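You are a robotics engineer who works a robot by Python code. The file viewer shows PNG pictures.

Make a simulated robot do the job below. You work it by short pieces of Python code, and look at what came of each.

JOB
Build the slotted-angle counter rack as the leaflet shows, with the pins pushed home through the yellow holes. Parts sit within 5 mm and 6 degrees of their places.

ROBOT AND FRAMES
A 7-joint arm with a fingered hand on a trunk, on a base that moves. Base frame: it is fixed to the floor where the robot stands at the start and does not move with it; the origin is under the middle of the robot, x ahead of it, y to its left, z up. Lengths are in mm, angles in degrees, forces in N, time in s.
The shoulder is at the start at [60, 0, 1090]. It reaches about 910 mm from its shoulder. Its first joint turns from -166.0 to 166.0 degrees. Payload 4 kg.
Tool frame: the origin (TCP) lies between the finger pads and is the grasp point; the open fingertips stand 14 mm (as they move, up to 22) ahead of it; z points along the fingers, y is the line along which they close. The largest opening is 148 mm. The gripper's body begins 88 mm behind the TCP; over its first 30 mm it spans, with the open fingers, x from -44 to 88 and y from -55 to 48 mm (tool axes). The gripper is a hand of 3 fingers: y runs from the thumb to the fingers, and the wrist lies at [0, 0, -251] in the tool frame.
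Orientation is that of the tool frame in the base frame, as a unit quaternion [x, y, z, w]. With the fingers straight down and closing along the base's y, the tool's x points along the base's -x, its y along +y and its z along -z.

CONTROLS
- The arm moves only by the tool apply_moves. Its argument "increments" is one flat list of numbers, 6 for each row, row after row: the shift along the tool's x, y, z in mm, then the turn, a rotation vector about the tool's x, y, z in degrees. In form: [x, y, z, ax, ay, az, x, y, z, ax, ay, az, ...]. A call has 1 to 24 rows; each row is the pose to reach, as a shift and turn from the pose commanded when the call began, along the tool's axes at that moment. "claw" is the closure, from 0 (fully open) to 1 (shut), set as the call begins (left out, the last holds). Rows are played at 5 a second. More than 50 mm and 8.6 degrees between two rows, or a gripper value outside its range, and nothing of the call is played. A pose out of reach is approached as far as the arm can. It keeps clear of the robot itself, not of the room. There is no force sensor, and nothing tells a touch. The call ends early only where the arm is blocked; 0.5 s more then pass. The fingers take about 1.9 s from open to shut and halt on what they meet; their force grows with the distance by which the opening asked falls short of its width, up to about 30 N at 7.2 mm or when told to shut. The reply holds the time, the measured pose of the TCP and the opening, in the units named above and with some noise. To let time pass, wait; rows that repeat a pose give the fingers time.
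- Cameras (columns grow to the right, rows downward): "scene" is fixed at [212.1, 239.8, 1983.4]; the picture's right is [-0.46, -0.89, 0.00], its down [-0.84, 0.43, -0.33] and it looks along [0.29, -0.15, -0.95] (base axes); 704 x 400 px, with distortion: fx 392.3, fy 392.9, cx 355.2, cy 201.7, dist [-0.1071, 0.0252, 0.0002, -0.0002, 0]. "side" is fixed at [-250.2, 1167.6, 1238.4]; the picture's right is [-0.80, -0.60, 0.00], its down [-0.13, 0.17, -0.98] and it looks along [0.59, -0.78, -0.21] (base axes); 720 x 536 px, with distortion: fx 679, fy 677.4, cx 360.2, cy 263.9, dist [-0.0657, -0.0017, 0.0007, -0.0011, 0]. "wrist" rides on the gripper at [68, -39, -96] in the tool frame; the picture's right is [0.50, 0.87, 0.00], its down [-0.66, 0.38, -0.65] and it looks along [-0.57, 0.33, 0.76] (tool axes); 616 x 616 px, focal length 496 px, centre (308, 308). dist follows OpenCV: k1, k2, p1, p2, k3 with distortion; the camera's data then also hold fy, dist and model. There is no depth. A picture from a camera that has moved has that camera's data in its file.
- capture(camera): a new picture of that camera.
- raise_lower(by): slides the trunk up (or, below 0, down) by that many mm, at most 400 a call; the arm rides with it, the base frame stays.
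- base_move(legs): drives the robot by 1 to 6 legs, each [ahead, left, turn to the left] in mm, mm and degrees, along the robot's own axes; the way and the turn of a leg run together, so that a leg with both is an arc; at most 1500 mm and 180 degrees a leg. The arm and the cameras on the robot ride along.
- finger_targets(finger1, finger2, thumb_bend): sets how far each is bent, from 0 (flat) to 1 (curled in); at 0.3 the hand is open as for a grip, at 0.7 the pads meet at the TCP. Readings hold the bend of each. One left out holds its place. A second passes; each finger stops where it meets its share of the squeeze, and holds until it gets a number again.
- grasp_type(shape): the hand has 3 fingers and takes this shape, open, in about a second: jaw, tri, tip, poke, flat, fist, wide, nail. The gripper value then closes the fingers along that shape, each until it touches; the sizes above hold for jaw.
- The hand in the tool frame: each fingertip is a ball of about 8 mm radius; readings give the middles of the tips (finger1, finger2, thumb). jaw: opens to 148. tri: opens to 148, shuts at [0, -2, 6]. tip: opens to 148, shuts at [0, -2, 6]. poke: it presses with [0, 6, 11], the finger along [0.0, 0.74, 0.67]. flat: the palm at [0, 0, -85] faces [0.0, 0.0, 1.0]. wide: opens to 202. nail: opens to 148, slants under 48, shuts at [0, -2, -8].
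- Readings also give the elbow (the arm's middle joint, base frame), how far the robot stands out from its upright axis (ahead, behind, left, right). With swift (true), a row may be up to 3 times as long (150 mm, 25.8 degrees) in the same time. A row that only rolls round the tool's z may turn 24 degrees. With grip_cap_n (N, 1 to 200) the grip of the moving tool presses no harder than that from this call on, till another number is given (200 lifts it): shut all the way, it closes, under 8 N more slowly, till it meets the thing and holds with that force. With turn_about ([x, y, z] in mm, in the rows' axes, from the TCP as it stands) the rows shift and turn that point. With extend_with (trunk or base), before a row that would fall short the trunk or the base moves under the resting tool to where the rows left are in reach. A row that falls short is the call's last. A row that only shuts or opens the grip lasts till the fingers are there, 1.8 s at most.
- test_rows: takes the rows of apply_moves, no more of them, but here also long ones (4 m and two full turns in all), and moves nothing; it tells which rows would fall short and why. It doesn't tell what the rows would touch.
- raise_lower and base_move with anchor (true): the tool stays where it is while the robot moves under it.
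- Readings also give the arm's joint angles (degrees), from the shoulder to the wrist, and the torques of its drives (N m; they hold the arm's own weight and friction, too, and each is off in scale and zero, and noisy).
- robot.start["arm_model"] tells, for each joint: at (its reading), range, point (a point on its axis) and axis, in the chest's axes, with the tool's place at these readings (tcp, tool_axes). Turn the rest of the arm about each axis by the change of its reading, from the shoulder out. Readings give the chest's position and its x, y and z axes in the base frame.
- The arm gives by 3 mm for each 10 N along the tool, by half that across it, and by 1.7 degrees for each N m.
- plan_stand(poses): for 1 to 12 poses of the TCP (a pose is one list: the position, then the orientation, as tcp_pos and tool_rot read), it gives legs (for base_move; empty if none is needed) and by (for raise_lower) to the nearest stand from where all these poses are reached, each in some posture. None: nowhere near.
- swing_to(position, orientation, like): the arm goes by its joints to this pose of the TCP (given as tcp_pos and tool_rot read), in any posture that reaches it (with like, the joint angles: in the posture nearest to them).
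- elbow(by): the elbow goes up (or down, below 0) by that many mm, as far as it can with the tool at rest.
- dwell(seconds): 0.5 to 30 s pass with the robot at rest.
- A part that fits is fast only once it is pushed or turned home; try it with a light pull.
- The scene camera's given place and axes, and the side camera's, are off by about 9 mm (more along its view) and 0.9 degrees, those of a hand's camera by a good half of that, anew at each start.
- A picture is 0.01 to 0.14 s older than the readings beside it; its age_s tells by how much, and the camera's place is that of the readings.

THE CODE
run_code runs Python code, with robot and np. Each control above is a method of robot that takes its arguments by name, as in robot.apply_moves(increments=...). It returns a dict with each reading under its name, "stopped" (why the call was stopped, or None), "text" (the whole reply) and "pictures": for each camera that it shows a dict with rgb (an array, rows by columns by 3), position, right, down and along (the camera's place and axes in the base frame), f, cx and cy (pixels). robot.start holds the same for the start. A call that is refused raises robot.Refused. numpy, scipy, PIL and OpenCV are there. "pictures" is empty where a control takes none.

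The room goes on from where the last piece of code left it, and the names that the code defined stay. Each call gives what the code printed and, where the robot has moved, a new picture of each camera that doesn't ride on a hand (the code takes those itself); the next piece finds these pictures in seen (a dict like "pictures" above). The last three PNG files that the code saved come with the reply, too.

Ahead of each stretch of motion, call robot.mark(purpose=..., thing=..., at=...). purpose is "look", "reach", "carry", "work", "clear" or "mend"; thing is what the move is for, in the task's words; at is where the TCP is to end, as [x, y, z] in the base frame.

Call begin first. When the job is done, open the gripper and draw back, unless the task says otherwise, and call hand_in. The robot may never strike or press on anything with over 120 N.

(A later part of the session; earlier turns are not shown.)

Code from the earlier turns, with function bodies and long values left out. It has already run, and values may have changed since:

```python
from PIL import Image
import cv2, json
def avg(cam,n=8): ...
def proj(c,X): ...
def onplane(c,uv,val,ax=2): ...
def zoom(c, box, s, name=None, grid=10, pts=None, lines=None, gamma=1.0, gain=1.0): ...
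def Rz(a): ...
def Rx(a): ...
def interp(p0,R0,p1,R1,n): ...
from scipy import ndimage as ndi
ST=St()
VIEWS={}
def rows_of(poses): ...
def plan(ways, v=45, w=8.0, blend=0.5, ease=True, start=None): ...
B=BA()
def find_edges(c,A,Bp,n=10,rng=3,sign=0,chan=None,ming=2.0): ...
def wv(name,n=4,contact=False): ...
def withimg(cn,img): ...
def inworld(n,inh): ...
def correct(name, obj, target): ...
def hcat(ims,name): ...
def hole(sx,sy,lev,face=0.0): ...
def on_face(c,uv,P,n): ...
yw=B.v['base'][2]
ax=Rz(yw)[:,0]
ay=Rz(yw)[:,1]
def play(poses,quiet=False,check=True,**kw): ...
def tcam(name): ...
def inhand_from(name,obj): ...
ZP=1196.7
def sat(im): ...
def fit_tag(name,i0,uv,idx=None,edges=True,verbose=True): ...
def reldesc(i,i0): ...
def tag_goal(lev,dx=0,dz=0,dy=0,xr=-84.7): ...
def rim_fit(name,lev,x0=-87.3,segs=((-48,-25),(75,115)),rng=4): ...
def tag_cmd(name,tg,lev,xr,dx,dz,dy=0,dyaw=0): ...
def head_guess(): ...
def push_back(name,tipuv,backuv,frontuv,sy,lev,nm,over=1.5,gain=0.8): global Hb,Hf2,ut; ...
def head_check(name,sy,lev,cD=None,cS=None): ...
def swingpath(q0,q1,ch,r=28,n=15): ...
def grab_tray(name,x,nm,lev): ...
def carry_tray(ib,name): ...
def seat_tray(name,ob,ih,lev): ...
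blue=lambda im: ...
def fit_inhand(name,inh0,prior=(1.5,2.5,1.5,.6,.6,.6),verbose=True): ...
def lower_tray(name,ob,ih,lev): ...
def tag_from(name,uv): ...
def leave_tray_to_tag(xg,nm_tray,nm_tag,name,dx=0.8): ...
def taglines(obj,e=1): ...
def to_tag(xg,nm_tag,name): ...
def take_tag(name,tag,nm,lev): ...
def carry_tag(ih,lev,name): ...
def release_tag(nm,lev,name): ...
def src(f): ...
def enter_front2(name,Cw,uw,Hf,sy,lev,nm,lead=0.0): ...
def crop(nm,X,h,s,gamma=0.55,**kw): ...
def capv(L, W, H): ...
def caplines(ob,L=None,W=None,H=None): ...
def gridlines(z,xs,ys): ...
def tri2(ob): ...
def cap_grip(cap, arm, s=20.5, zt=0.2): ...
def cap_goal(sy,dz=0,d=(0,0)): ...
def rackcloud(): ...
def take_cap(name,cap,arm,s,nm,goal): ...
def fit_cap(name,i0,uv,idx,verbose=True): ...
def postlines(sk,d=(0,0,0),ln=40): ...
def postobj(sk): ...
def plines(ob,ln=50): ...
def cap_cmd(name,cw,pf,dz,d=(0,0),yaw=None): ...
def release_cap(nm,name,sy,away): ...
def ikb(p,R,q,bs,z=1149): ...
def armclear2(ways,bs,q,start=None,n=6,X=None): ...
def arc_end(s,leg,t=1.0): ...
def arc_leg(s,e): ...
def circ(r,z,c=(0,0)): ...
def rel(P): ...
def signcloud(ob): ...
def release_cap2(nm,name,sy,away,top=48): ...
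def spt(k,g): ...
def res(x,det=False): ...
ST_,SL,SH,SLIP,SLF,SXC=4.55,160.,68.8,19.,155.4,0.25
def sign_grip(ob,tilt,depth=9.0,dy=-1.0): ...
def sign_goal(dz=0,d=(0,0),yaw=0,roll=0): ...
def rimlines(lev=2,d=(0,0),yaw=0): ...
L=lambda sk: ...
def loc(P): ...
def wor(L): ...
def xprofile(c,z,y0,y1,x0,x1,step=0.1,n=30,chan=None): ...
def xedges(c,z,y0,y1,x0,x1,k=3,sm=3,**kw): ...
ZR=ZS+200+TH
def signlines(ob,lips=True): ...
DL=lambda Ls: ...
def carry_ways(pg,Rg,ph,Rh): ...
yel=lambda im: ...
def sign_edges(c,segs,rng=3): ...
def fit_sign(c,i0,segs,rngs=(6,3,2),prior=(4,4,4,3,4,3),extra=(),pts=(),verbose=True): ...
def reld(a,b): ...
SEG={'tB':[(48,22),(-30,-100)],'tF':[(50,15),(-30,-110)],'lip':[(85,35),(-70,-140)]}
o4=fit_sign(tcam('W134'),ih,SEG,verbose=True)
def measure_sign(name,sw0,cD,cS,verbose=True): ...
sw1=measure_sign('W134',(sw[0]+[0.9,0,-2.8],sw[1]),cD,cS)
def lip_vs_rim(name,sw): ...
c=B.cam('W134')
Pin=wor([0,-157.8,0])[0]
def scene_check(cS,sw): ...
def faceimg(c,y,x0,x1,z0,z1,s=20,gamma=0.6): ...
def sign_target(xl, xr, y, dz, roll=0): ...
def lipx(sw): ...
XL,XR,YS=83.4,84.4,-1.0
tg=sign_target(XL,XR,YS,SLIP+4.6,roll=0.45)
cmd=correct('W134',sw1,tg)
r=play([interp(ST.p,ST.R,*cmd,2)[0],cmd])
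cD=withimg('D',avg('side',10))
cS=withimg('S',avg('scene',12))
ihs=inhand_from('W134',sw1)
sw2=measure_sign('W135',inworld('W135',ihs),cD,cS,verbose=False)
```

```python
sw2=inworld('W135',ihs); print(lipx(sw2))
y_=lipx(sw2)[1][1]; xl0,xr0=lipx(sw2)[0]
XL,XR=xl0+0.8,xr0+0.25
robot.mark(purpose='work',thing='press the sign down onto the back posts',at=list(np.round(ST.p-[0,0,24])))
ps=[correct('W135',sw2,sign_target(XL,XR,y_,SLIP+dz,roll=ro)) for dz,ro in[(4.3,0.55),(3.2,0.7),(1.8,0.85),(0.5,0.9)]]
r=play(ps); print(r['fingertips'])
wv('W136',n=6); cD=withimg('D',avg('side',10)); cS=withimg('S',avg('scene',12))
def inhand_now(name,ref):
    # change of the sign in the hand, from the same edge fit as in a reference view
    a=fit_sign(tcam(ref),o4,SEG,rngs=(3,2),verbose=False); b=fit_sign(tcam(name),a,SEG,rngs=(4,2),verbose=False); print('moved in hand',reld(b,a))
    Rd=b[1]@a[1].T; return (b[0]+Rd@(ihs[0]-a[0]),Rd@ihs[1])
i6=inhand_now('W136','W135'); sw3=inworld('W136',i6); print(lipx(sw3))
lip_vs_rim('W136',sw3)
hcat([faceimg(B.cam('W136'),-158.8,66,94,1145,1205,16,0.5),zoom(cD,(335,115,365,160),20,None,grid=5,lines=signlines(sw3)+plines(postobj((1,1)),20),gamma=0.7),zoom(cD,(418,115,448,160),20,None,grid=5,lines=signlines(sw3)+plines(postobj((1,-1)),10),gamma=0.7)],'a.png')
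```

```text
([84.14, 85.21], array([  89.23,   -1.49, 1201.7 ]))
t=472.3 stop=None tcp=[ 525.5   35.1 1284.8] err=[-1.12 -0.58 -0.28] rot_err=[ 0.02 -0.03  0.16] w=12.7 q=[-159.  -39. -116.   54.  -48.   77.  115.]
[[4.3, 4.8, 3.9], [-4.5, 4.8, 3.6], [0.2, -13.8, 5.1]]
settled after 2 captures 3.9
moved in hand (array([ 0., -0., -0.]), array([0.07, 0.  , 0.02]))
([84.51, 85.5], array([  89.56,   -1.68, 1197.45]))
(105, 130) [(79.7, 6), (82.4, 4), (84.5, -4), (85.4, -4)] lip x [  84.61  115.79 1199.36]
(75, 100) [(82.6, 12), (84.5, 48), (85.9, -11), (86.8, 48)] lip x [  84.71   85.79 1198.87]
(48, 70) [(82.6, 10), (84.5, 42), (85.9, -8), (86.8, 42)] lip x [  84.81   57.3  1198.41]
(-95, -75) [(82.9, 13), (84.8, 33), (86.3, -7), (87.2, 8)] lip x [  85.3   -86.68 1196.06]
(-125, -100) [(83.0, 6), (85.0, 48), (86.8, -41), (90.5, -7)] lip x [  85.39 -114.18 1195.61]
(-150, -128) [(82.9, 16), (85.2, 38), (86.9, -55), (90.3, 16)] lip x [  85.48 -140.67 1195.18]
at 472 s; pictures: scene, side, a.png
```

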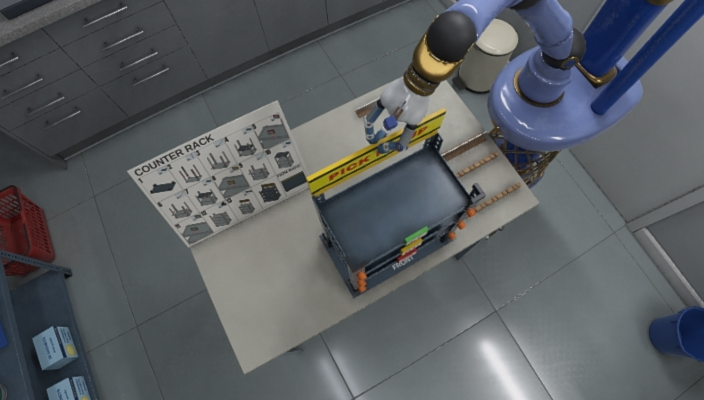

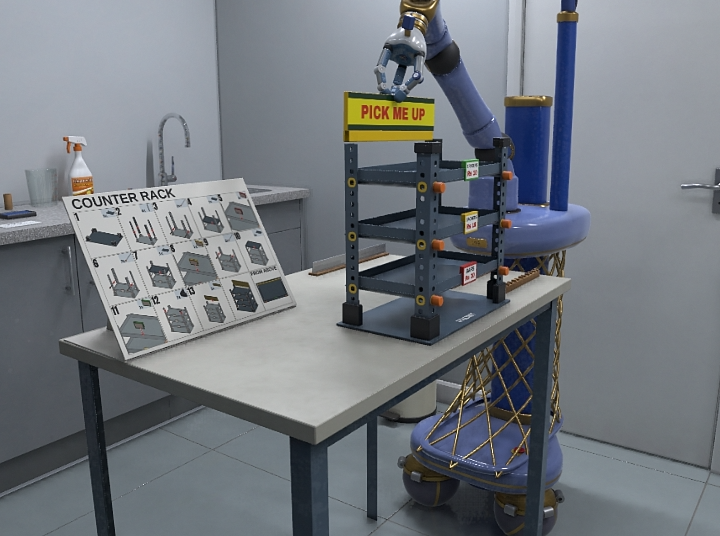

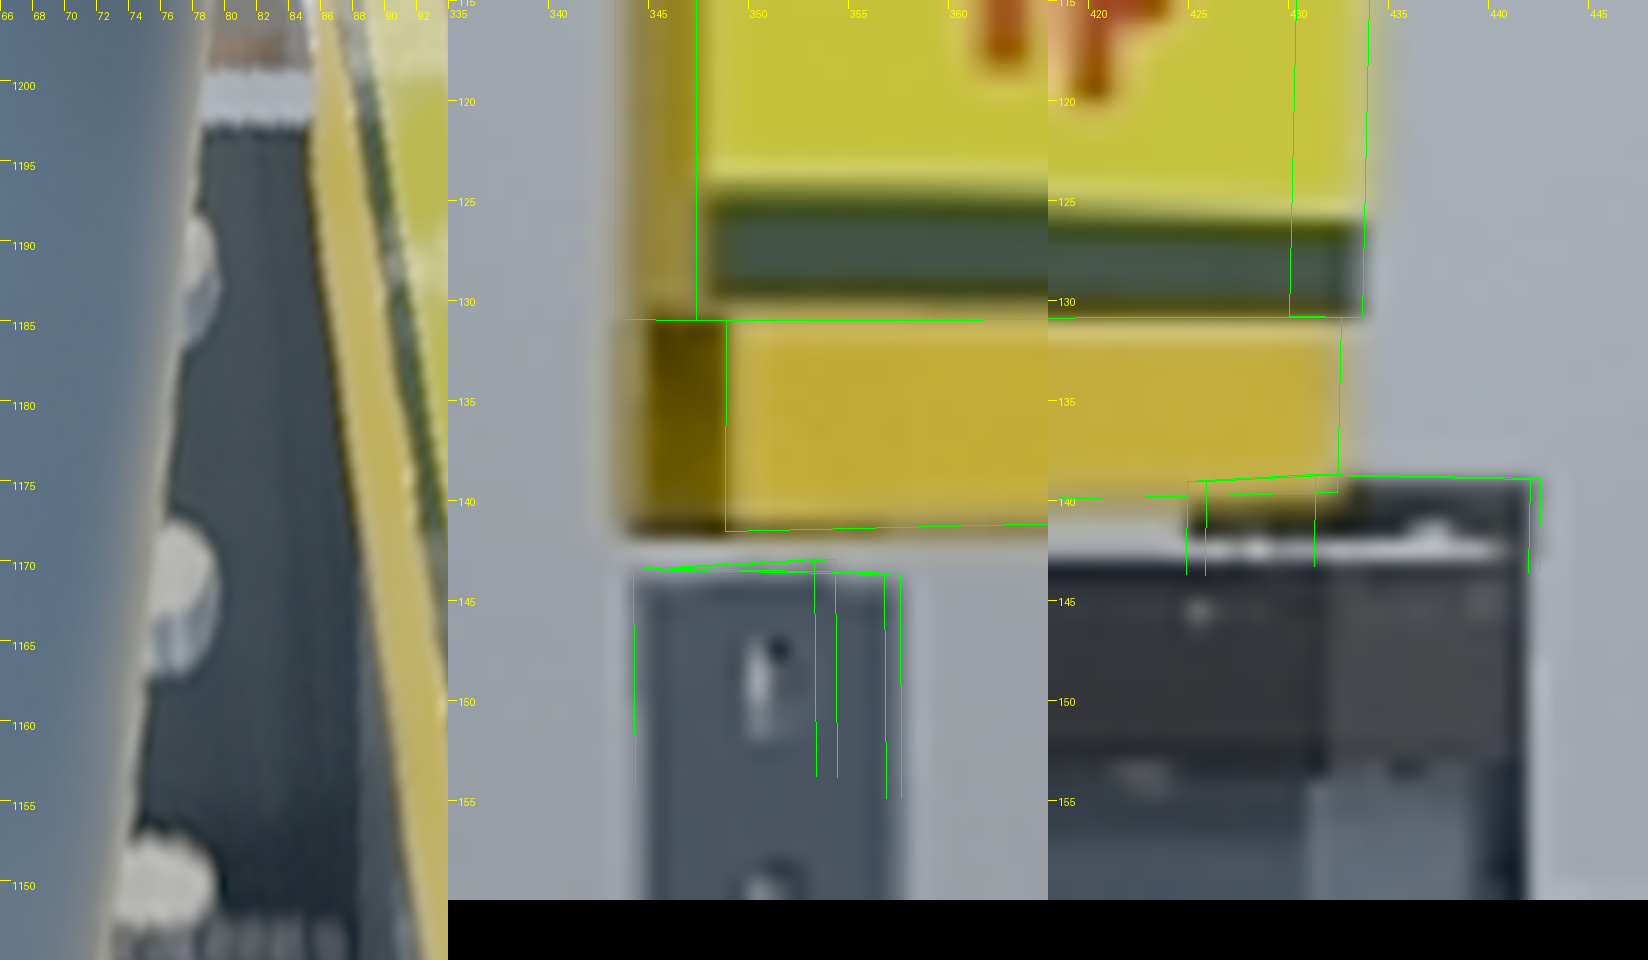

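```python
y_=lipx(sw3)[1][1]; xl0,xr0=lipx(sw3)[0]
XL,XR=xl0+0.4,xr0-0.25
ps=[correct('W136',sw3,sign_target(XL,XR,y_+0.2,SLIP+dz,roll=ro)) for dz,ro in[(0.2,0.85),(-1,0.7),(-2.4,0.55),(-4,0.4)]]
r=play(ps); print(r['fingertips'])
wv('W137',n=6); cD=withimg('D',avg('side',10))
i7=inhand_now('W137','W135'); sw4=inworld('W137',i7); print(lipx(sw4),reld(sw4,sign_goal(0)))
hcat([faceimg(B.cam('W137'),-158.8,66,94,1145,1205,16,0.5),zoom(cD,(335,115,365,160),20,None,grid=5,lines=signlines(sw4)+plines(postobj((1,1)),20),gamma=0.7),zoom(cD,(418,115,448,160),20,None,grid=5,lines=signlines(sw4)+plines(postobj((1,-1)),10),gamma=0.7)],'a.png')
```

```text
t=473.4 stop=None tcp=[ 526.7   36.4 1279.1] err=[-0.07 -0.29 -1.25] rot_err=[-0.05  0.    0.23] w=12.7 q=[-159.  -40. -116.   53.  -48.   77.  115.]
[[4.3, 4.8, 3.9], [-4.5, 4.8, 3.6], [0.2, -13.8, 5.1]]
settled after 2 captures 1.5
moved in hand (array([-0.01, -0.  ,  0.04]), array([-0.04,  0.01, -0.01]))
([85.39, 85.75], array([  90.12,   -1.59, 1192.25])) (array([ 1.5 , -1.97, 14.55]), array([0.25, 0.02, 0.07]))
at 473 s; pictures: scene, side, a.png
```

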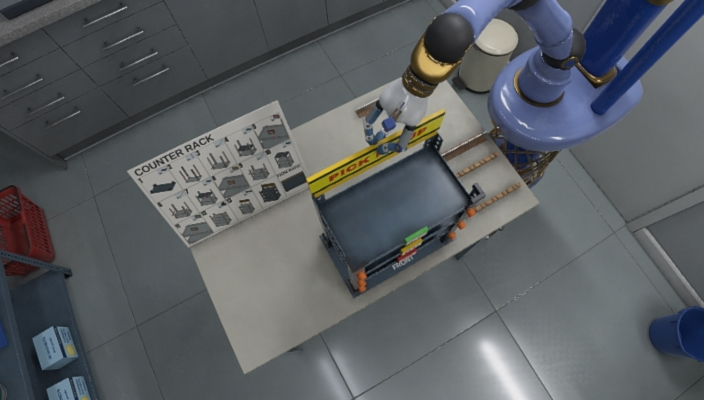

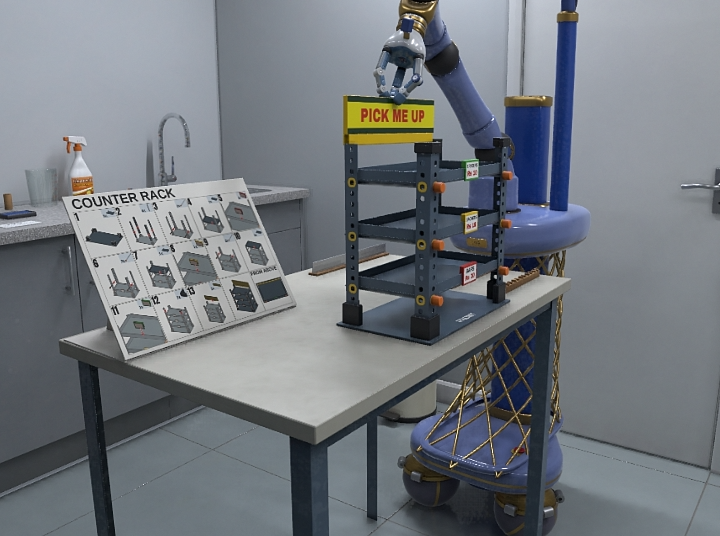

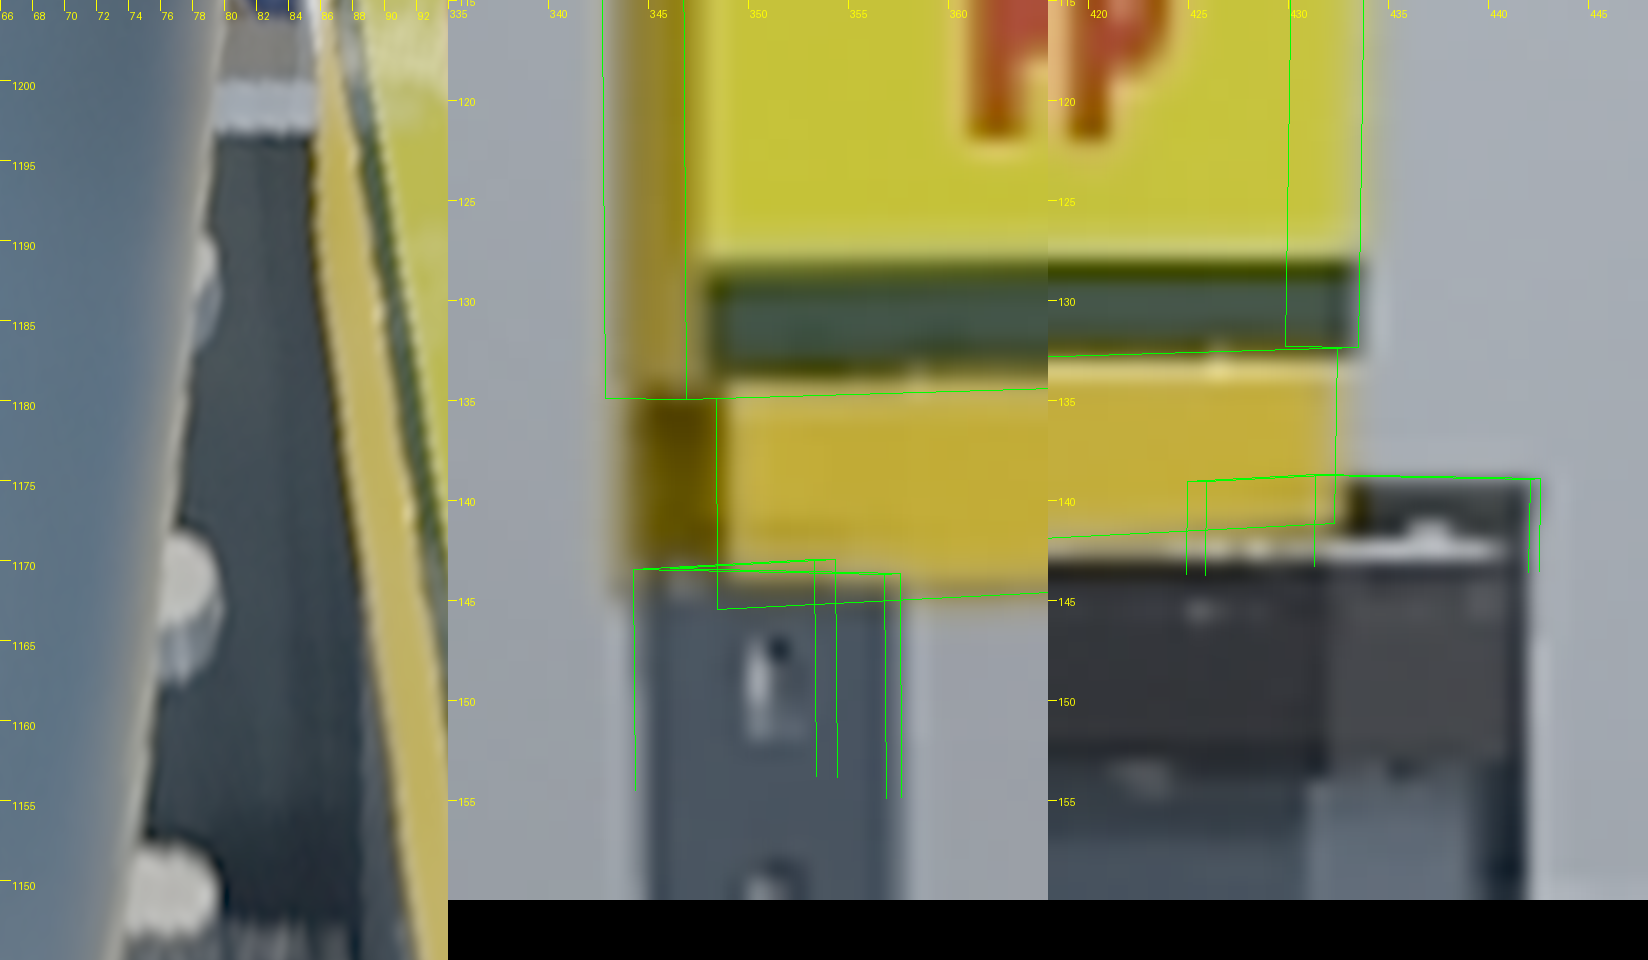

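```python
def side_roll(cD,sw):
    out=[]
    for z,yy in[(0,[(150,50),(-50,-150)]),(-SH,[(150,50),(-50,-150)])]:
        for y0,y1 in yy:
            e=find_edges(cD,sw[0]+sw[1]@[-ST_,y0,z],sw[0]+sw[1]@[-ST_,y1,z],40,2,chan=lambda im:im[...,0])
            dz=[(sw[1].T@(on_face(cD,k[1],sw[0]+sw[1]@[-ST_,0,0],sw[1][:,0])-sw[0]))[2]-z for k in e]; out.append(round(float(np.mean(dz)),2))
    print('side view, sign above its model (top L, top R, bottom L, bottom R):',out)
side_roll(cD,sw4)
def letter_shift(a,b):
    A=VIEWS[a]['f32']; Bm=VIEWS[b]['f32']; f=lambda im:(im[...,0]-im[...,1]).astype(np.float32)
    for x0,y0,x1,y1 in[(330,5,375,70),(285,75,348,170),(186,335,222,402),(100,500,135,590)]:
        t=f(A)[y0:y1,x0:x1]; s=f(Bm)[max(0,y0-5):y1+5,x0-5:x1+5]; m=cv2.matchTemplate(cv2.resize(s,None,fx=4,fy=4,interpolation=cv2.INTER_CUBIC),cv2.resize(t,None,fx=4,fy=4,interpolation=cv2.INTER_CUBIC),cv2.TM_CCOEFF_NORMED)
        l=cv2.minMaxLoc(m)[3]; print((l[0]/4-5,l[1]/4-(y0-max(0,y0-5))),end=' ')
    print()
letter_shift('W135','W136'); letter_shift('W135','W137')
print(ST.last['joint torques'])
hcat([zoom(tcam(n),(280,0,400,190),5,None,grid=10) for n in('W136','W137')],'a.png')
zoom(cD,(335,90,445,160),14,'b.png',grid=5,gamma=0.7)
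```

```text
side view, sign above its model (top L, top R, bottom L, bottom R): [0.49, 0.0, 1.04, -0.27]
(0.0, 0.0) (0.0, 0.0) (0.0, 0.0) (0.0, 0.25) 
(0.0, 0.0) (0.0, 0.0) (0.0, 0.0) (0.0, 0.0) 
[-0.04, 22.93, 3.37, -7.05, -0.35, -0.58, -0.08]
at 473 s; pictures: a.png, b.png
```

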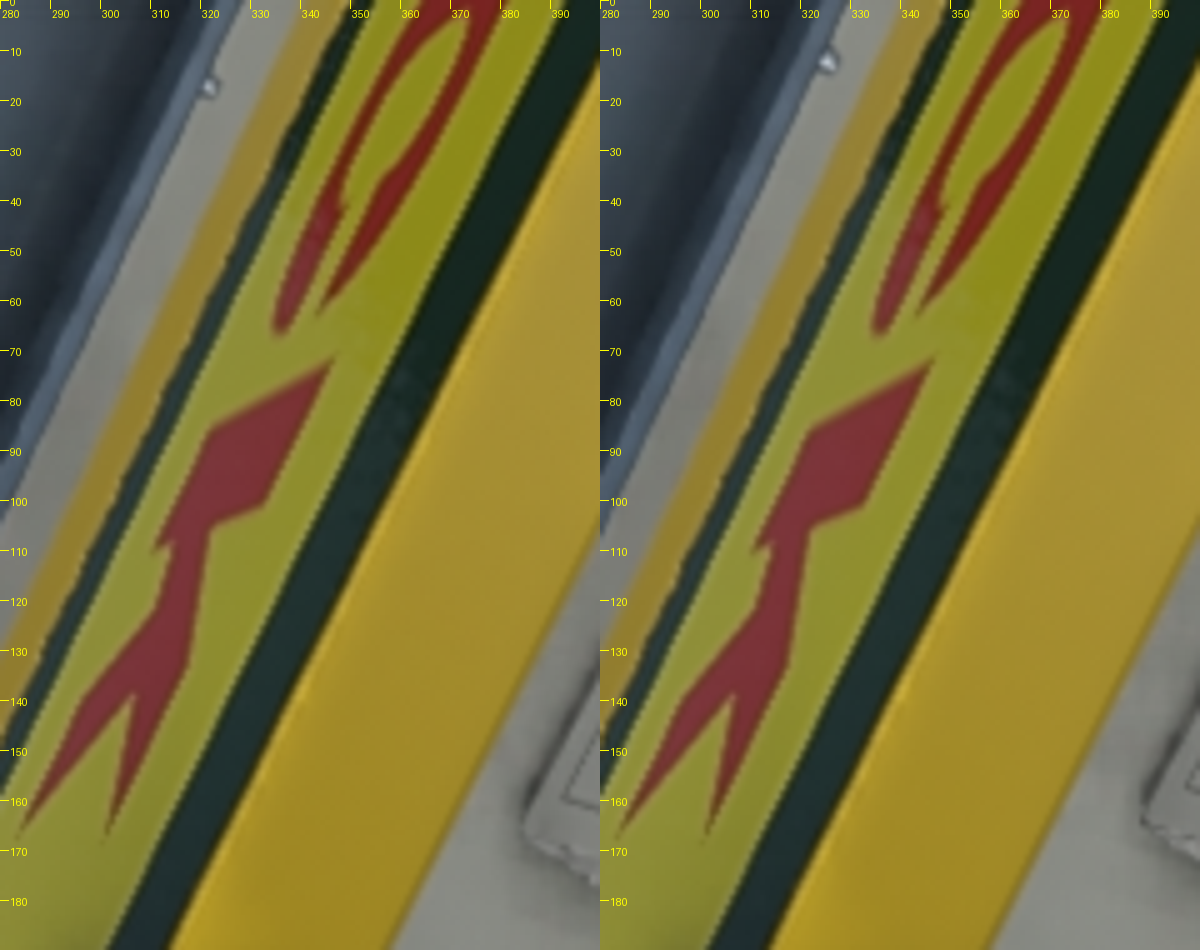

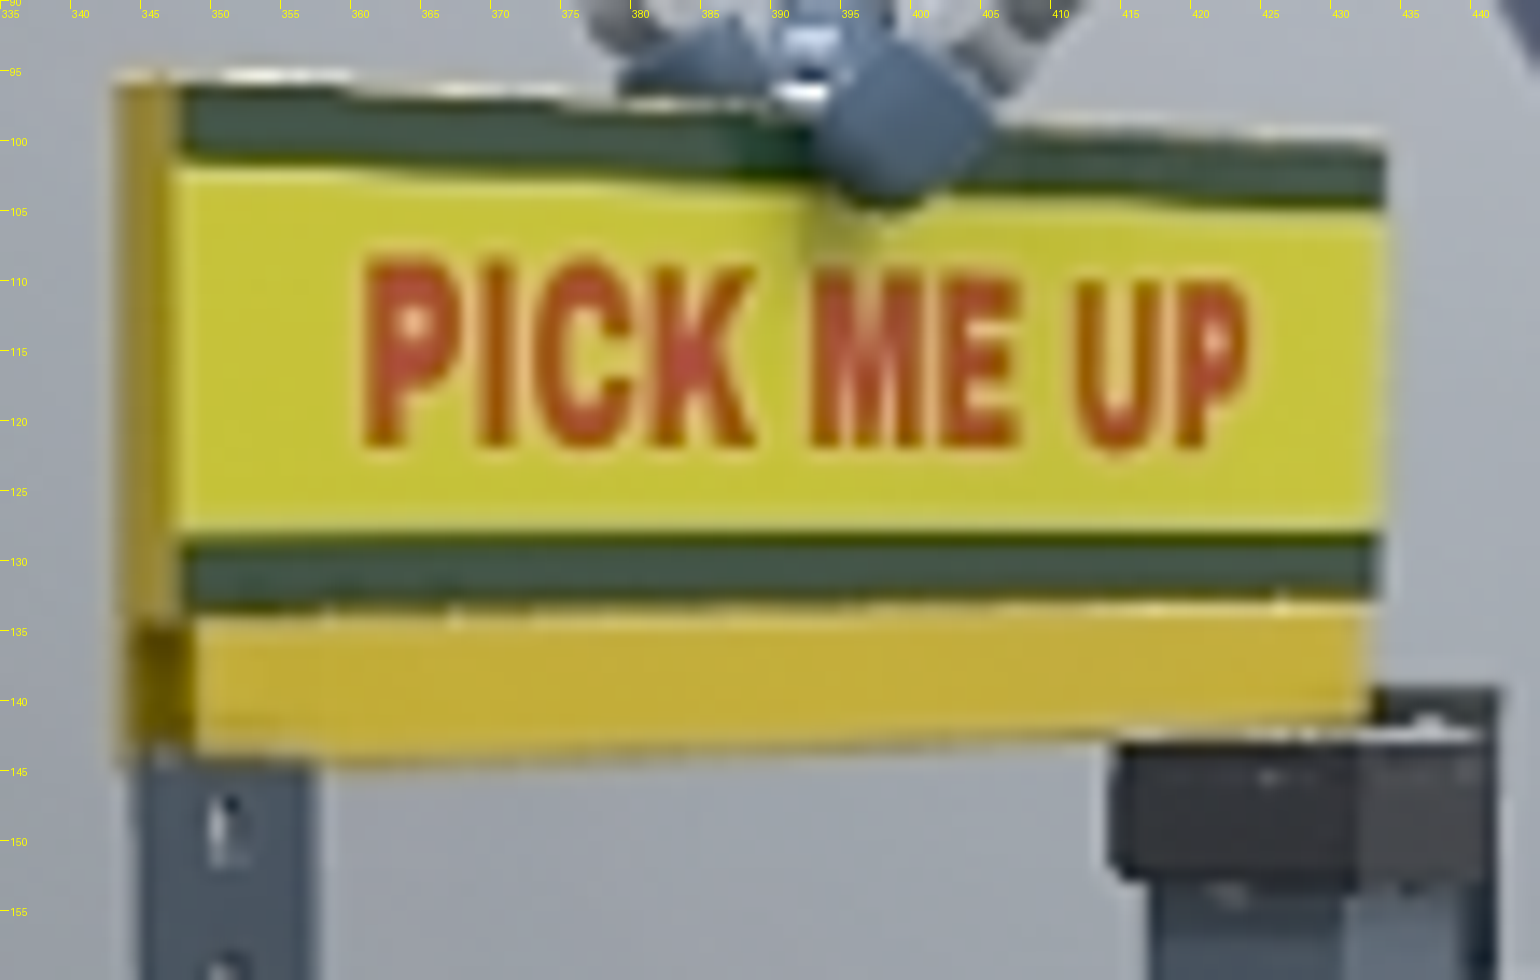

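```python
print(ST.p, ST.R)
print(lipx(sw4))
y_=lipx(sw4)[1][1]; xl0,xr0=lipx(sw4)[0]
ps=[correct('W137',sw4,sign_target(xl0-0.2,xr0-0.3,y_,dz,roll=ro)) for dz,ro in [(12,0.1),(9,0),(6,-0.2),(3,-0.2),(0.5,-0.2),(-1.5,-0.2)]]
for p in ps: print(np.round(p[0],2))
```

```text
[ 526.77   36.69 1280.35] [[-0.03  1.   -0.02]
 [ 0.88  0.04  0.48]
 [ 0.48 -0.   -0.88]]
([85.39, 85.75], array([  90.12,   -1.59, 1192.25]))
[ 526.49   36.91 1277.81]
[ 526.49   37.07 1274.82]
[ 526.48   37.37 1271.83]
[ 526.48   37.37 1268.83]
[ 526.48   37.37 1266.33]
[ 526.48   37.37 1264.33]
at 473 s; pictures: none, as the robot has not moved
```

```python
robot.mark(purpose='work',thing='PICK ME UP sign, down onto the back posts',at=[float(v) for v in ps[-1][0]])
r=play(ps[:3]+[ps[2]])
wv('W138',6)
letter_shift('W135','W138')
sw5=inworld('W138',i7); print(lipx(sw5))
cD=withimg('D',avg('side',8)); side_roll(cD,sw5)
zoom(cD,(335,90,445,165),8,'z1.png',lines=signlines(sign_goal(0)))
```

```text
t=474.5 stop=None tcp=[ 526.7   38.3 1271.2] err=[ 0.22  0.93 -0.63] rot_err=[-0.25 -0.11  0.13] w=12.7 q=[-159.  -41. -116.   54.  -49.   77.  115.]
settled after 4 captures 2.0
(0.0, 0.0) (0.0, 0.0) (0.0, 0.0) (0.0, 0.0) 
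([85.57, 85.58], array([  90.12,   -1.13, 1184.  ]))
side view, sign above its model (top L, top R, bottom L, bottom R): [-0.37, -0.78, 0.39, -0.02]
at 474 s; pictures: scene, side, z1.png
```

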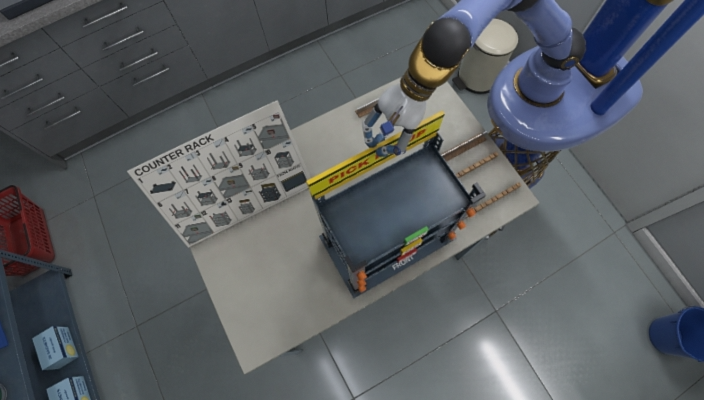

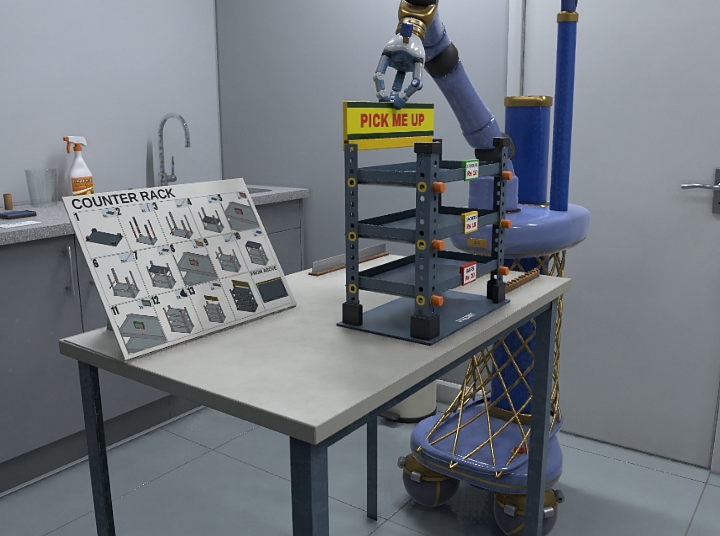

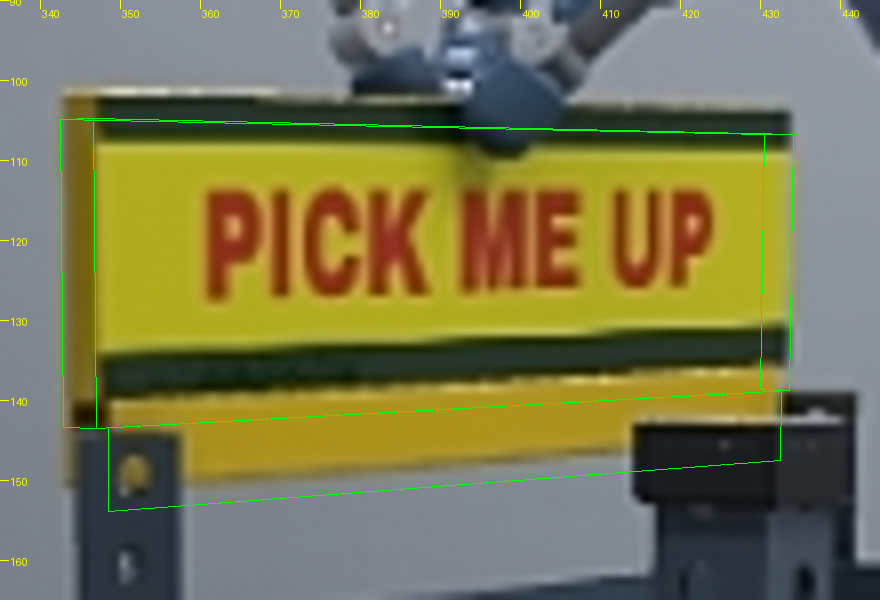

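```python
ps2=[correct('W138',sw5,sign_target(85.5,85.5,-1.3,dz,roll=-0.1)) for dz in (3.5,1.2,-0.7,-2.2)]
for p in ps2: print(np.round(p[0],2))
r=play(ps2+[ps2[-1]])
wv('W139',6)
letter_shift('W135','W139')
sw6=inworld('W139',i7); print(lipx(sw6), ZP-SLIP)
cD=withimg('D',avg('side',8)); side_roll(cD,sign_goal(0))
zoom(cD,(335,90,445,165),8,'z1.png',lines=signlines(sign_goal(0)))
```

```text
[ 526.5    36.9  1269.01]
[ 526.5    36.9  1266.71]
[ 526.5    36.9  1264.81]
[ 526.5    36.9  1263.31]
t=475.5 stop=None tcp=[ 526.4   36.5 1264.3] err=[-0.1  -0.4   0.99] rot_err=[-0.44 -0.21  0.29] w=12.7 q=[-158.  -40. -116.   56.  -49.   76.  116.]
settled after 2 captures 3.1
(-0.25, -0.25) (0.0, -0.5) (-0.25, 0.0) (-0.5, 0.75) 
([85.18, 85.59], array([  89.94,   -2.12, 1176.3 ])) 1177.7
side view, sign above its model (top L, top R, bottom L, bottom R): [0.04, 0.19, 0.28, 0.54]
at 476 s; pictures: scene, side, z1.png
```

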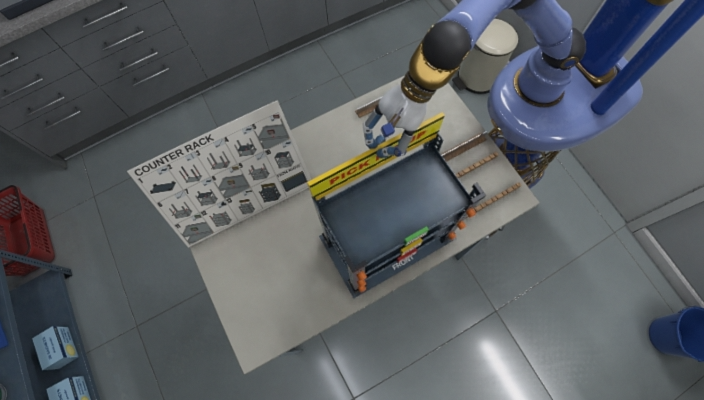

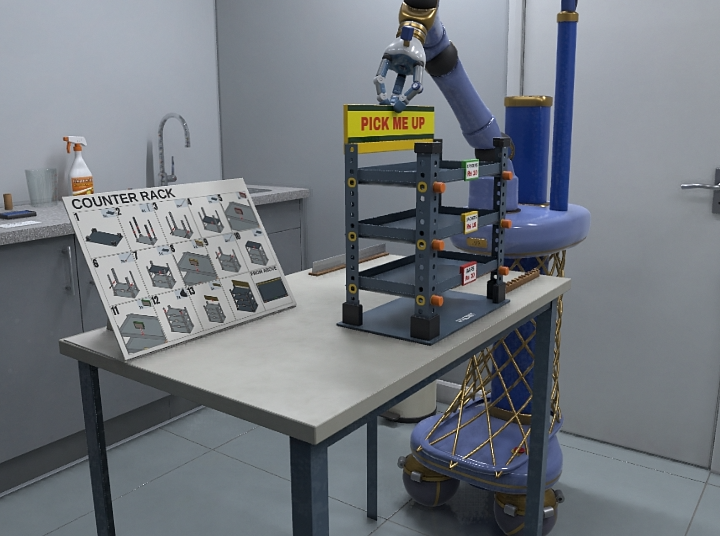

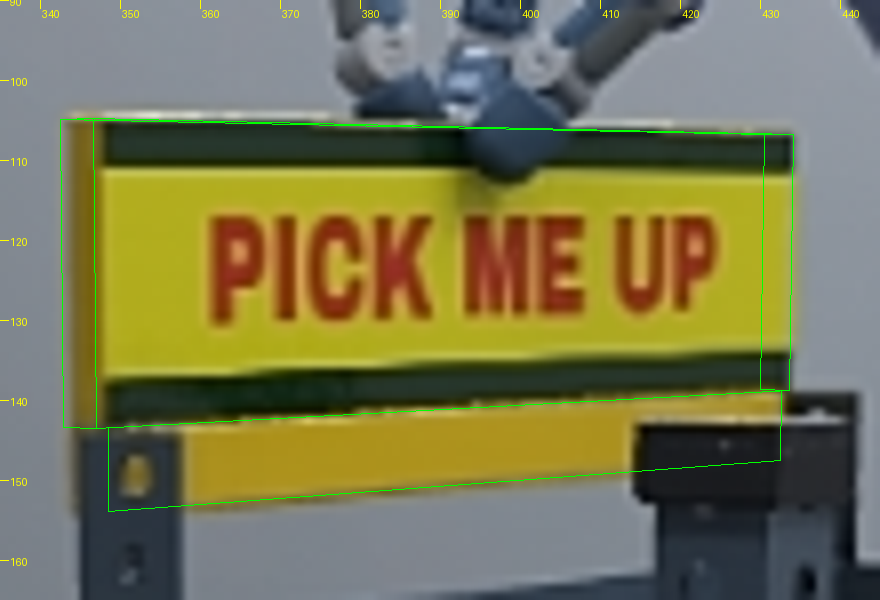

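```python
p0,R0=ST.p.copy(),ST.R.copy()
rel=(p0+[0,0,1.5],R0)
ways=[(rel[0]-R0[:,2]*25+[0,0,3],R0),(rel[0]-R0[:,2]*65,R0),(np.array([560,-110,1345.]),R0),(np.array([620,-230,1330.]),R0)]
for w_ in ways: print(w_[0].round(1))
print(robot.test_rows(increments=rows_of([rel]+ways))['text'])
print(ST.last['text'])
```

```text
[ 527.    25.  1289.8]
[ 527.8    6.  1322. ]
[ 560. -110. 1345.]
[ 620. -230. 1330.]
every row is in reach
fingertips at the last pose, as now bent (base frame): [[625.0, -224.0, 1328.0], [625.0, -233.0, 1325.0], [606.0, -228.0, 1325.0]]
clock: 475.5
tcp_pos: [526.4, 36.5, 1264.3]
tool_rot: [0.671, 0.701, 0.167, -0.174]
gripper_width: 12.7
shape: wide
bend: [0.71, 0.71, 0.65]
fingertips: [[4.3, 4.8, 3.9], [-4.5, 4.8, 3.6], [0.2, -13.8, 5.1]]
joint angles: [-158.2, -40.3, -115.6, 56.0, -48.6, 75.8, 115.9]
joint torques: [0.34, 20.69, 3.11, -5.53, -0.01, -0.18, -0.05]
elbow: [659.5, -364.3, 1395.4]
joints allow a turn about the tool's z of: [60.0, -290.0]
trunk travel left (down, up): [-583.0, 7.0]
robot x, y, heading: [602.1, -650.9, 90.0]
stands out: [719.0, 344.0, 325.0, 284.0]
chest position: [605.4, -652.7, 1147.6]
chest axes: [[-0.0025, 1.0, 0.0001], [-1.0, -0.0025, -0.0001], [-0.0001, -0.0001, 1.0]]
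at 476 s; pictures: scene, side
```

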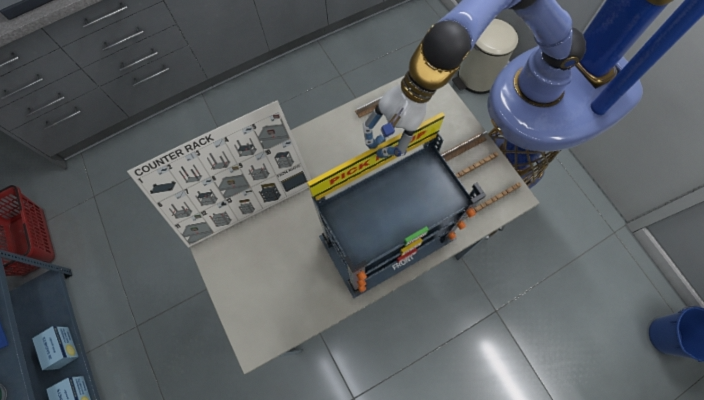

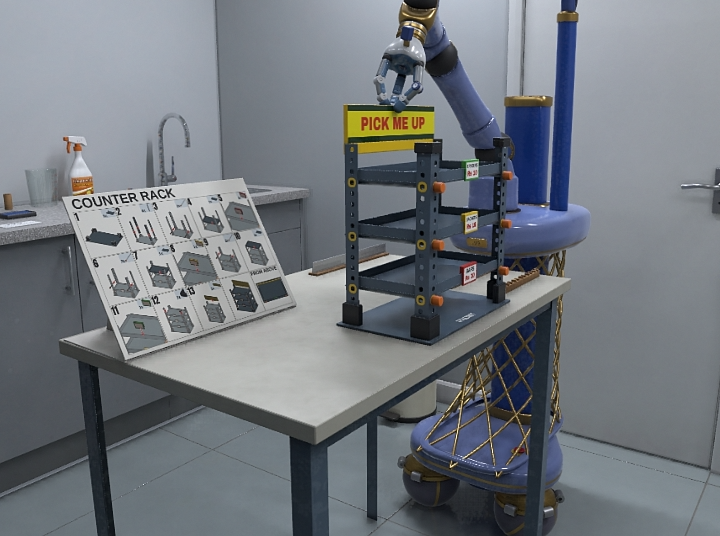

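```python
robot.mark(purpose='clear',thing='PICK ME UP sign',at=[620,-230,1330])
r=play([(p0+[0,0,0.8],R0),rel,rel],claw=0.79)
print(r['fingertips'],r['gripper_width'])
ft=np.array(r['fingertips'])
if r['gripper_width']>25:
    pl=plan(ways,v=35,w=8,blend=0.4)
    k=next(i for i,(p,R) in enumerate(pl) if p[2]>1305)
    print(len(pl),k,[np.round(p).tolist() for p,R in pl])
    r=play(pl[:k+1])
    wv('W140',3)
    r=play(pl[k+1:],claw=0.0)
    wv('W141',6)
cD=withimg('D',avg('side',8)); side_roll(cD,sign_goal(0))
zoom(cD,(335,90,445,165),8,'z1.png',lines=signlines(sign_goal(0)))
```

```text
t=477.3 stop=None tcp=[ 525.3   37.  1263. ] err=[-1.2   0.1  -1.81] rot_err=[-0.44 -0.21  0.29] w=41.6 q=[-158.  -40. -116.   56.  -49.   76.  116.]
[[25.5, 13.7, 5.9], [-25.0, 13.7, 5.4], [-0.6, -29.0, 6.1]] 41.6
11 1 [[527.0, 30.0, 1279.0], [528.0, 14.0, 1307.0], [533.0, -11.0, 1325.0], [541.0, -41.0, 1331.0], [549.0, -71.0, 1337.0], [558.0, -101.0, 1343.0], [570.0, -131.0, 1342.0], [585.0, -159.0, 1339.0], [599.0, -187.0, 1335.0], [613.0, -216.0, 1332.0], [620.0, -230.0, 1330.0]]
t=478.2 stop=None tcp=[ 528.9   14.6 1306.3] err=[ 1.26  0.3  -0.68] rot_err=[-0.44 -0.25  0.45] w=41.6 q=[-158.  -37. -114.   53.  -47.   81.  114.]
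settled after 4 captures 2.6
t=480.4 stop=None tcp=[ 619.7 -230.3 1330.5] err=[-0.3 -0.3  0.5] rot_err=[ 0.06 -0.01  0.17] w=200.4 q=[-71. -34. -41. 102. -35.  78. 118.]
side view, sign above its model (top L, top R, bottom L, bottom R): [0.07, 0.18, 0.28, 0.54]
at 480 s; pictures: scene, side, z1.png
```

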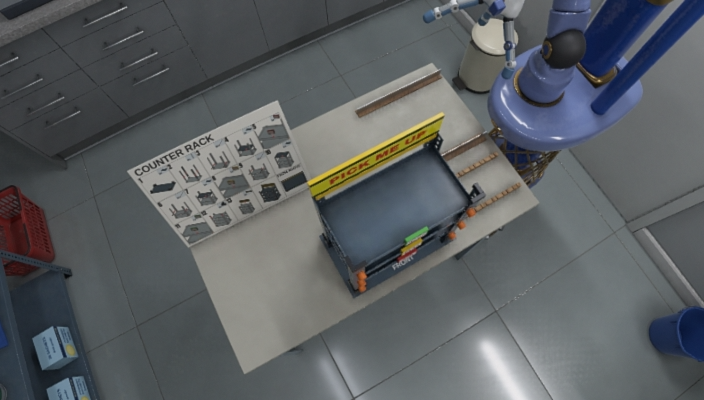

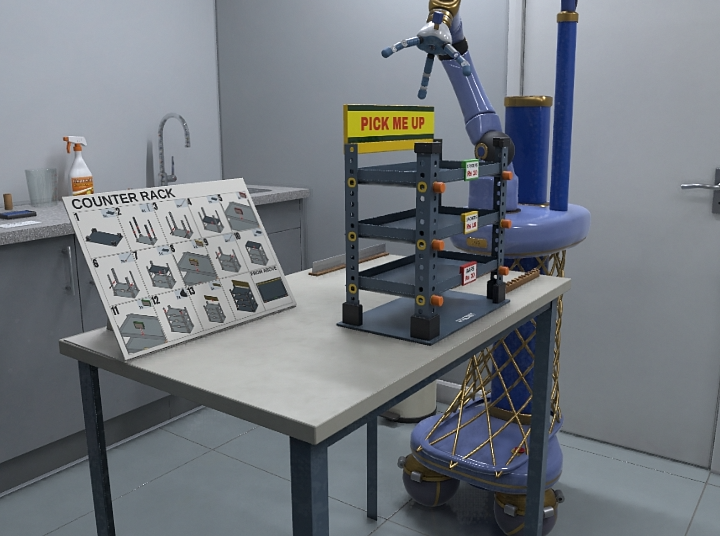

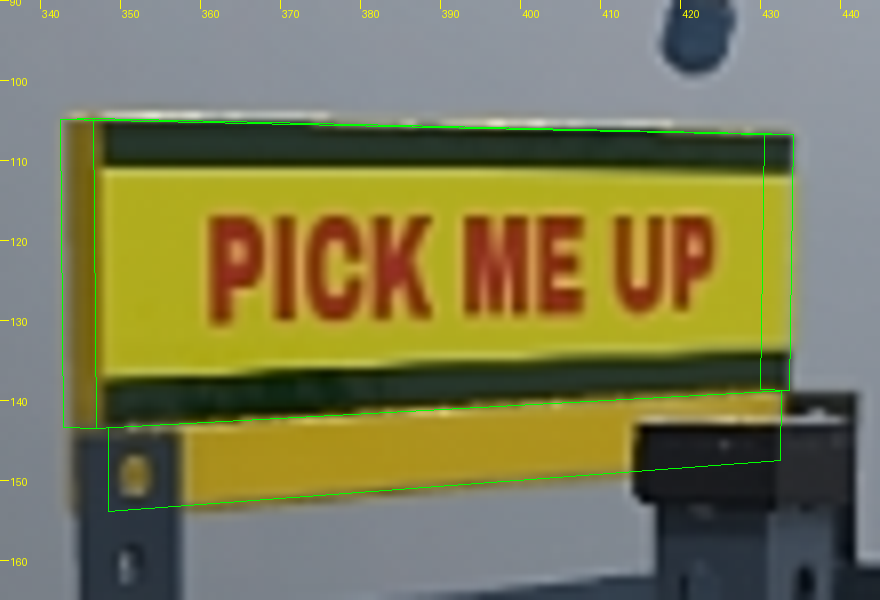

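```python
cD=withimg('D',avg('side',12)); cS=withimg('S',avg('scene',12))
L=list(signlines(sign_goal(0)))
for sy in (1,-1): L+=list(caplines(cap_goal(sy)))
for lev in range(3): L+=list(taglines(tag_goal(lev)))
P=[hole(-1,sy,lev) for sy in (1,-1) for lev in range(3)]
print(np.round(P,1))
zoom(cD,(325,95,525,350),4,'z1.png')
zoom(cD,(325,95,525,350),4,'z2.png',lines=L,pts=P)
zoom(cS,(295,100,530,305),4,'z3.png',gamma=0.7)
```

```text
[[ 337.4  179.7  926.6]
 [ 337.4  179.7 1026.6]
 [ 337.4  179.7 1126.6]
 [ 346.4 -108.9  926.6]
 [ 346.4 -108.9 1026.6]
 [ 346.4 -108.9 1126.6]]
at 480 s; pictures: z1.png, z2.png, z3.png
```

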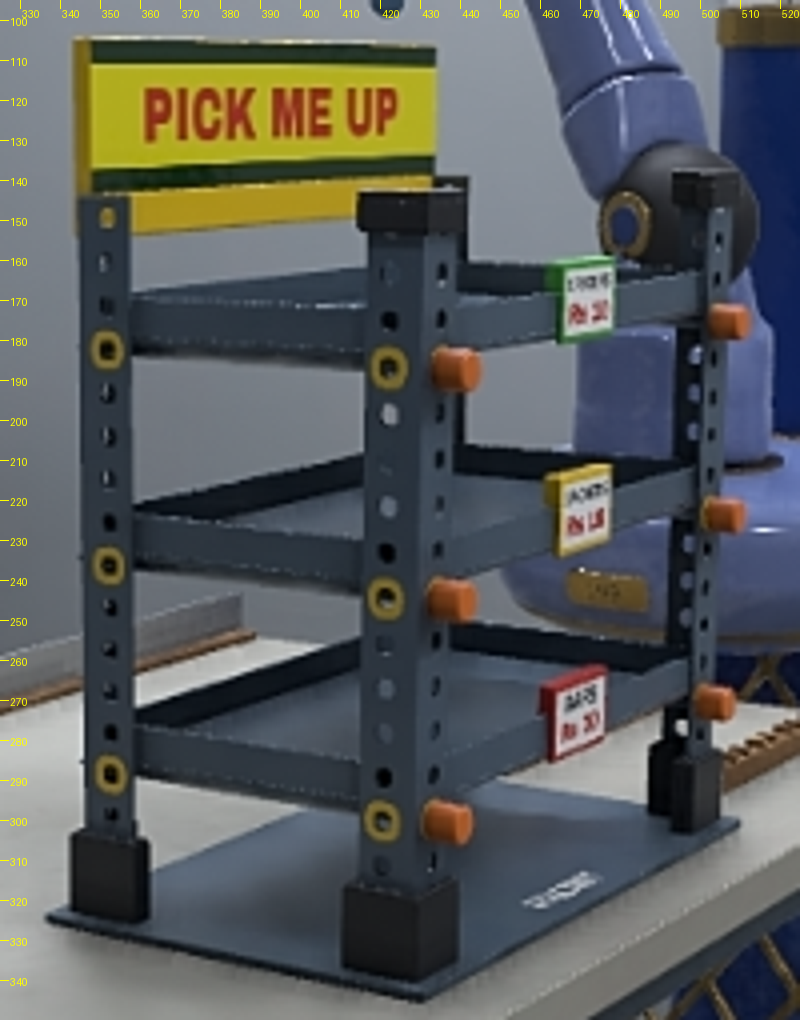

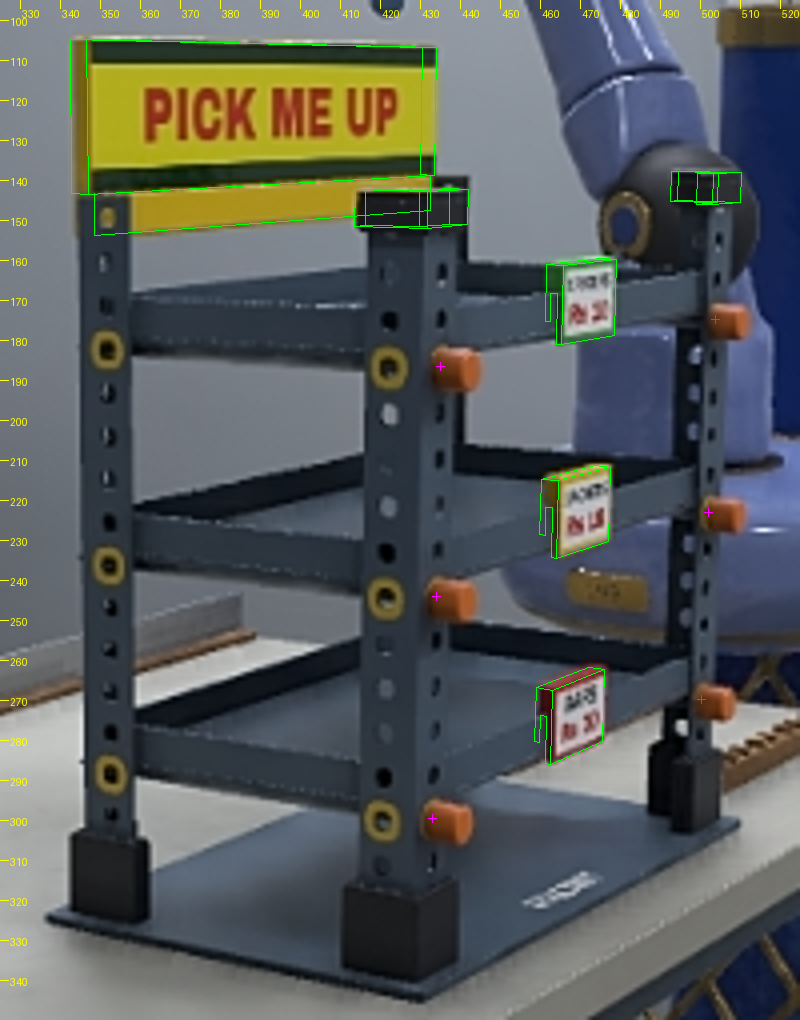

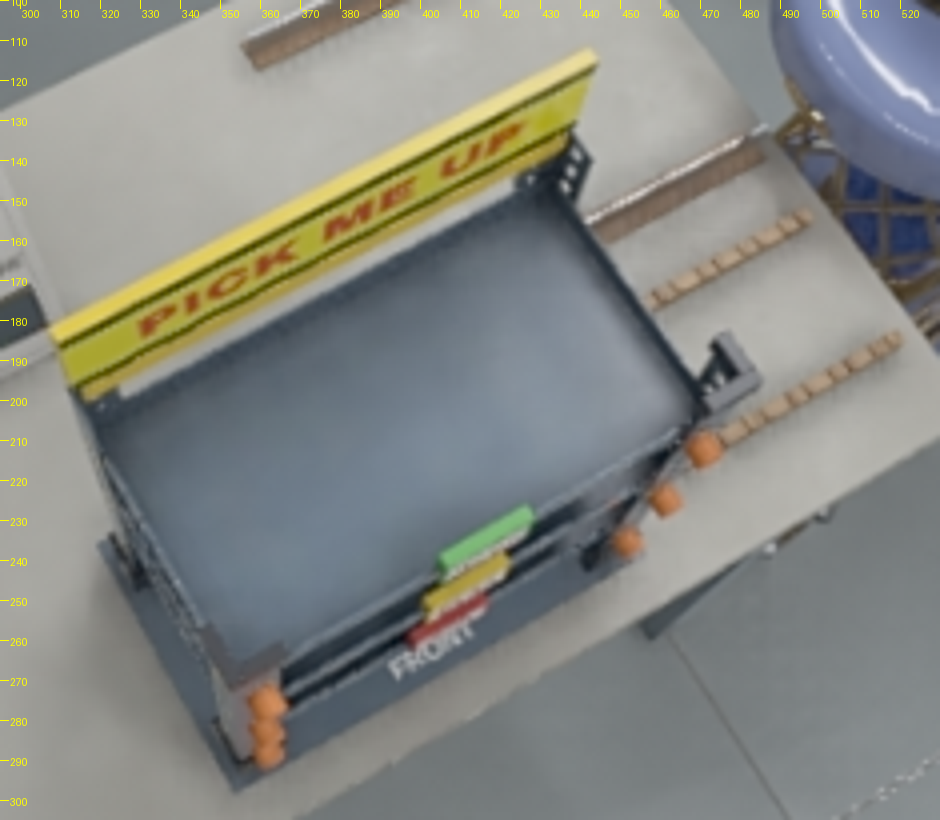

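```python
for sy in (1,-1):
    for lev in range(3):
        try: head_check('fin',sy,lev,cD=cD,cS=cS)
        except Exception as e: print(sy,lev,e)
# side view: each pin head against its home outline
def knoblines(sy,lev):
    C=hole(-1,sy,lev)+[0,0,-1.5]; out=[]
    for d in (0,15.8):
        pts=[C-ax*d+ay*9*np.cos(t)+np.array([0,0,9*np.sin(t)]) for t in np.linspace(0,2*np.pi,17)]
        out+=[(pts[i],pts[i+1]) for i in range(16)]
    return out
L2=[l for sy in (1,-1) for lev in range(3) for l in knoblines(sy,lev)]
zoom(cD,(410,160,525,315),7,'z1.png',lines=L2)
zoom(cD,(55,170,305,365),4,'z2.png')
from PIL import Image
Image.fromarray(np.clip(VIEWS['W140']['f32'],0,255).astype(np.uint8)).save('z3.png')
```

```text
1 0 head offset [ 3.23 -5.11 -0.28] 1.9
1 1 head offset [ 0.76 -1.19  0.59] 2.48
1 2 head offset [-2.14  2.07  1.04] 1.52
-1 0 head offset [-0.54 -0.49  1.01] 0.33
-1 1 head offset [-0.48 -1.76  1.35] 0.52
-1 2 head offset [-0.1  -0.92  0.57] 0.57
at 480 s; pictures: z1.png, z2.png, z3.png
```

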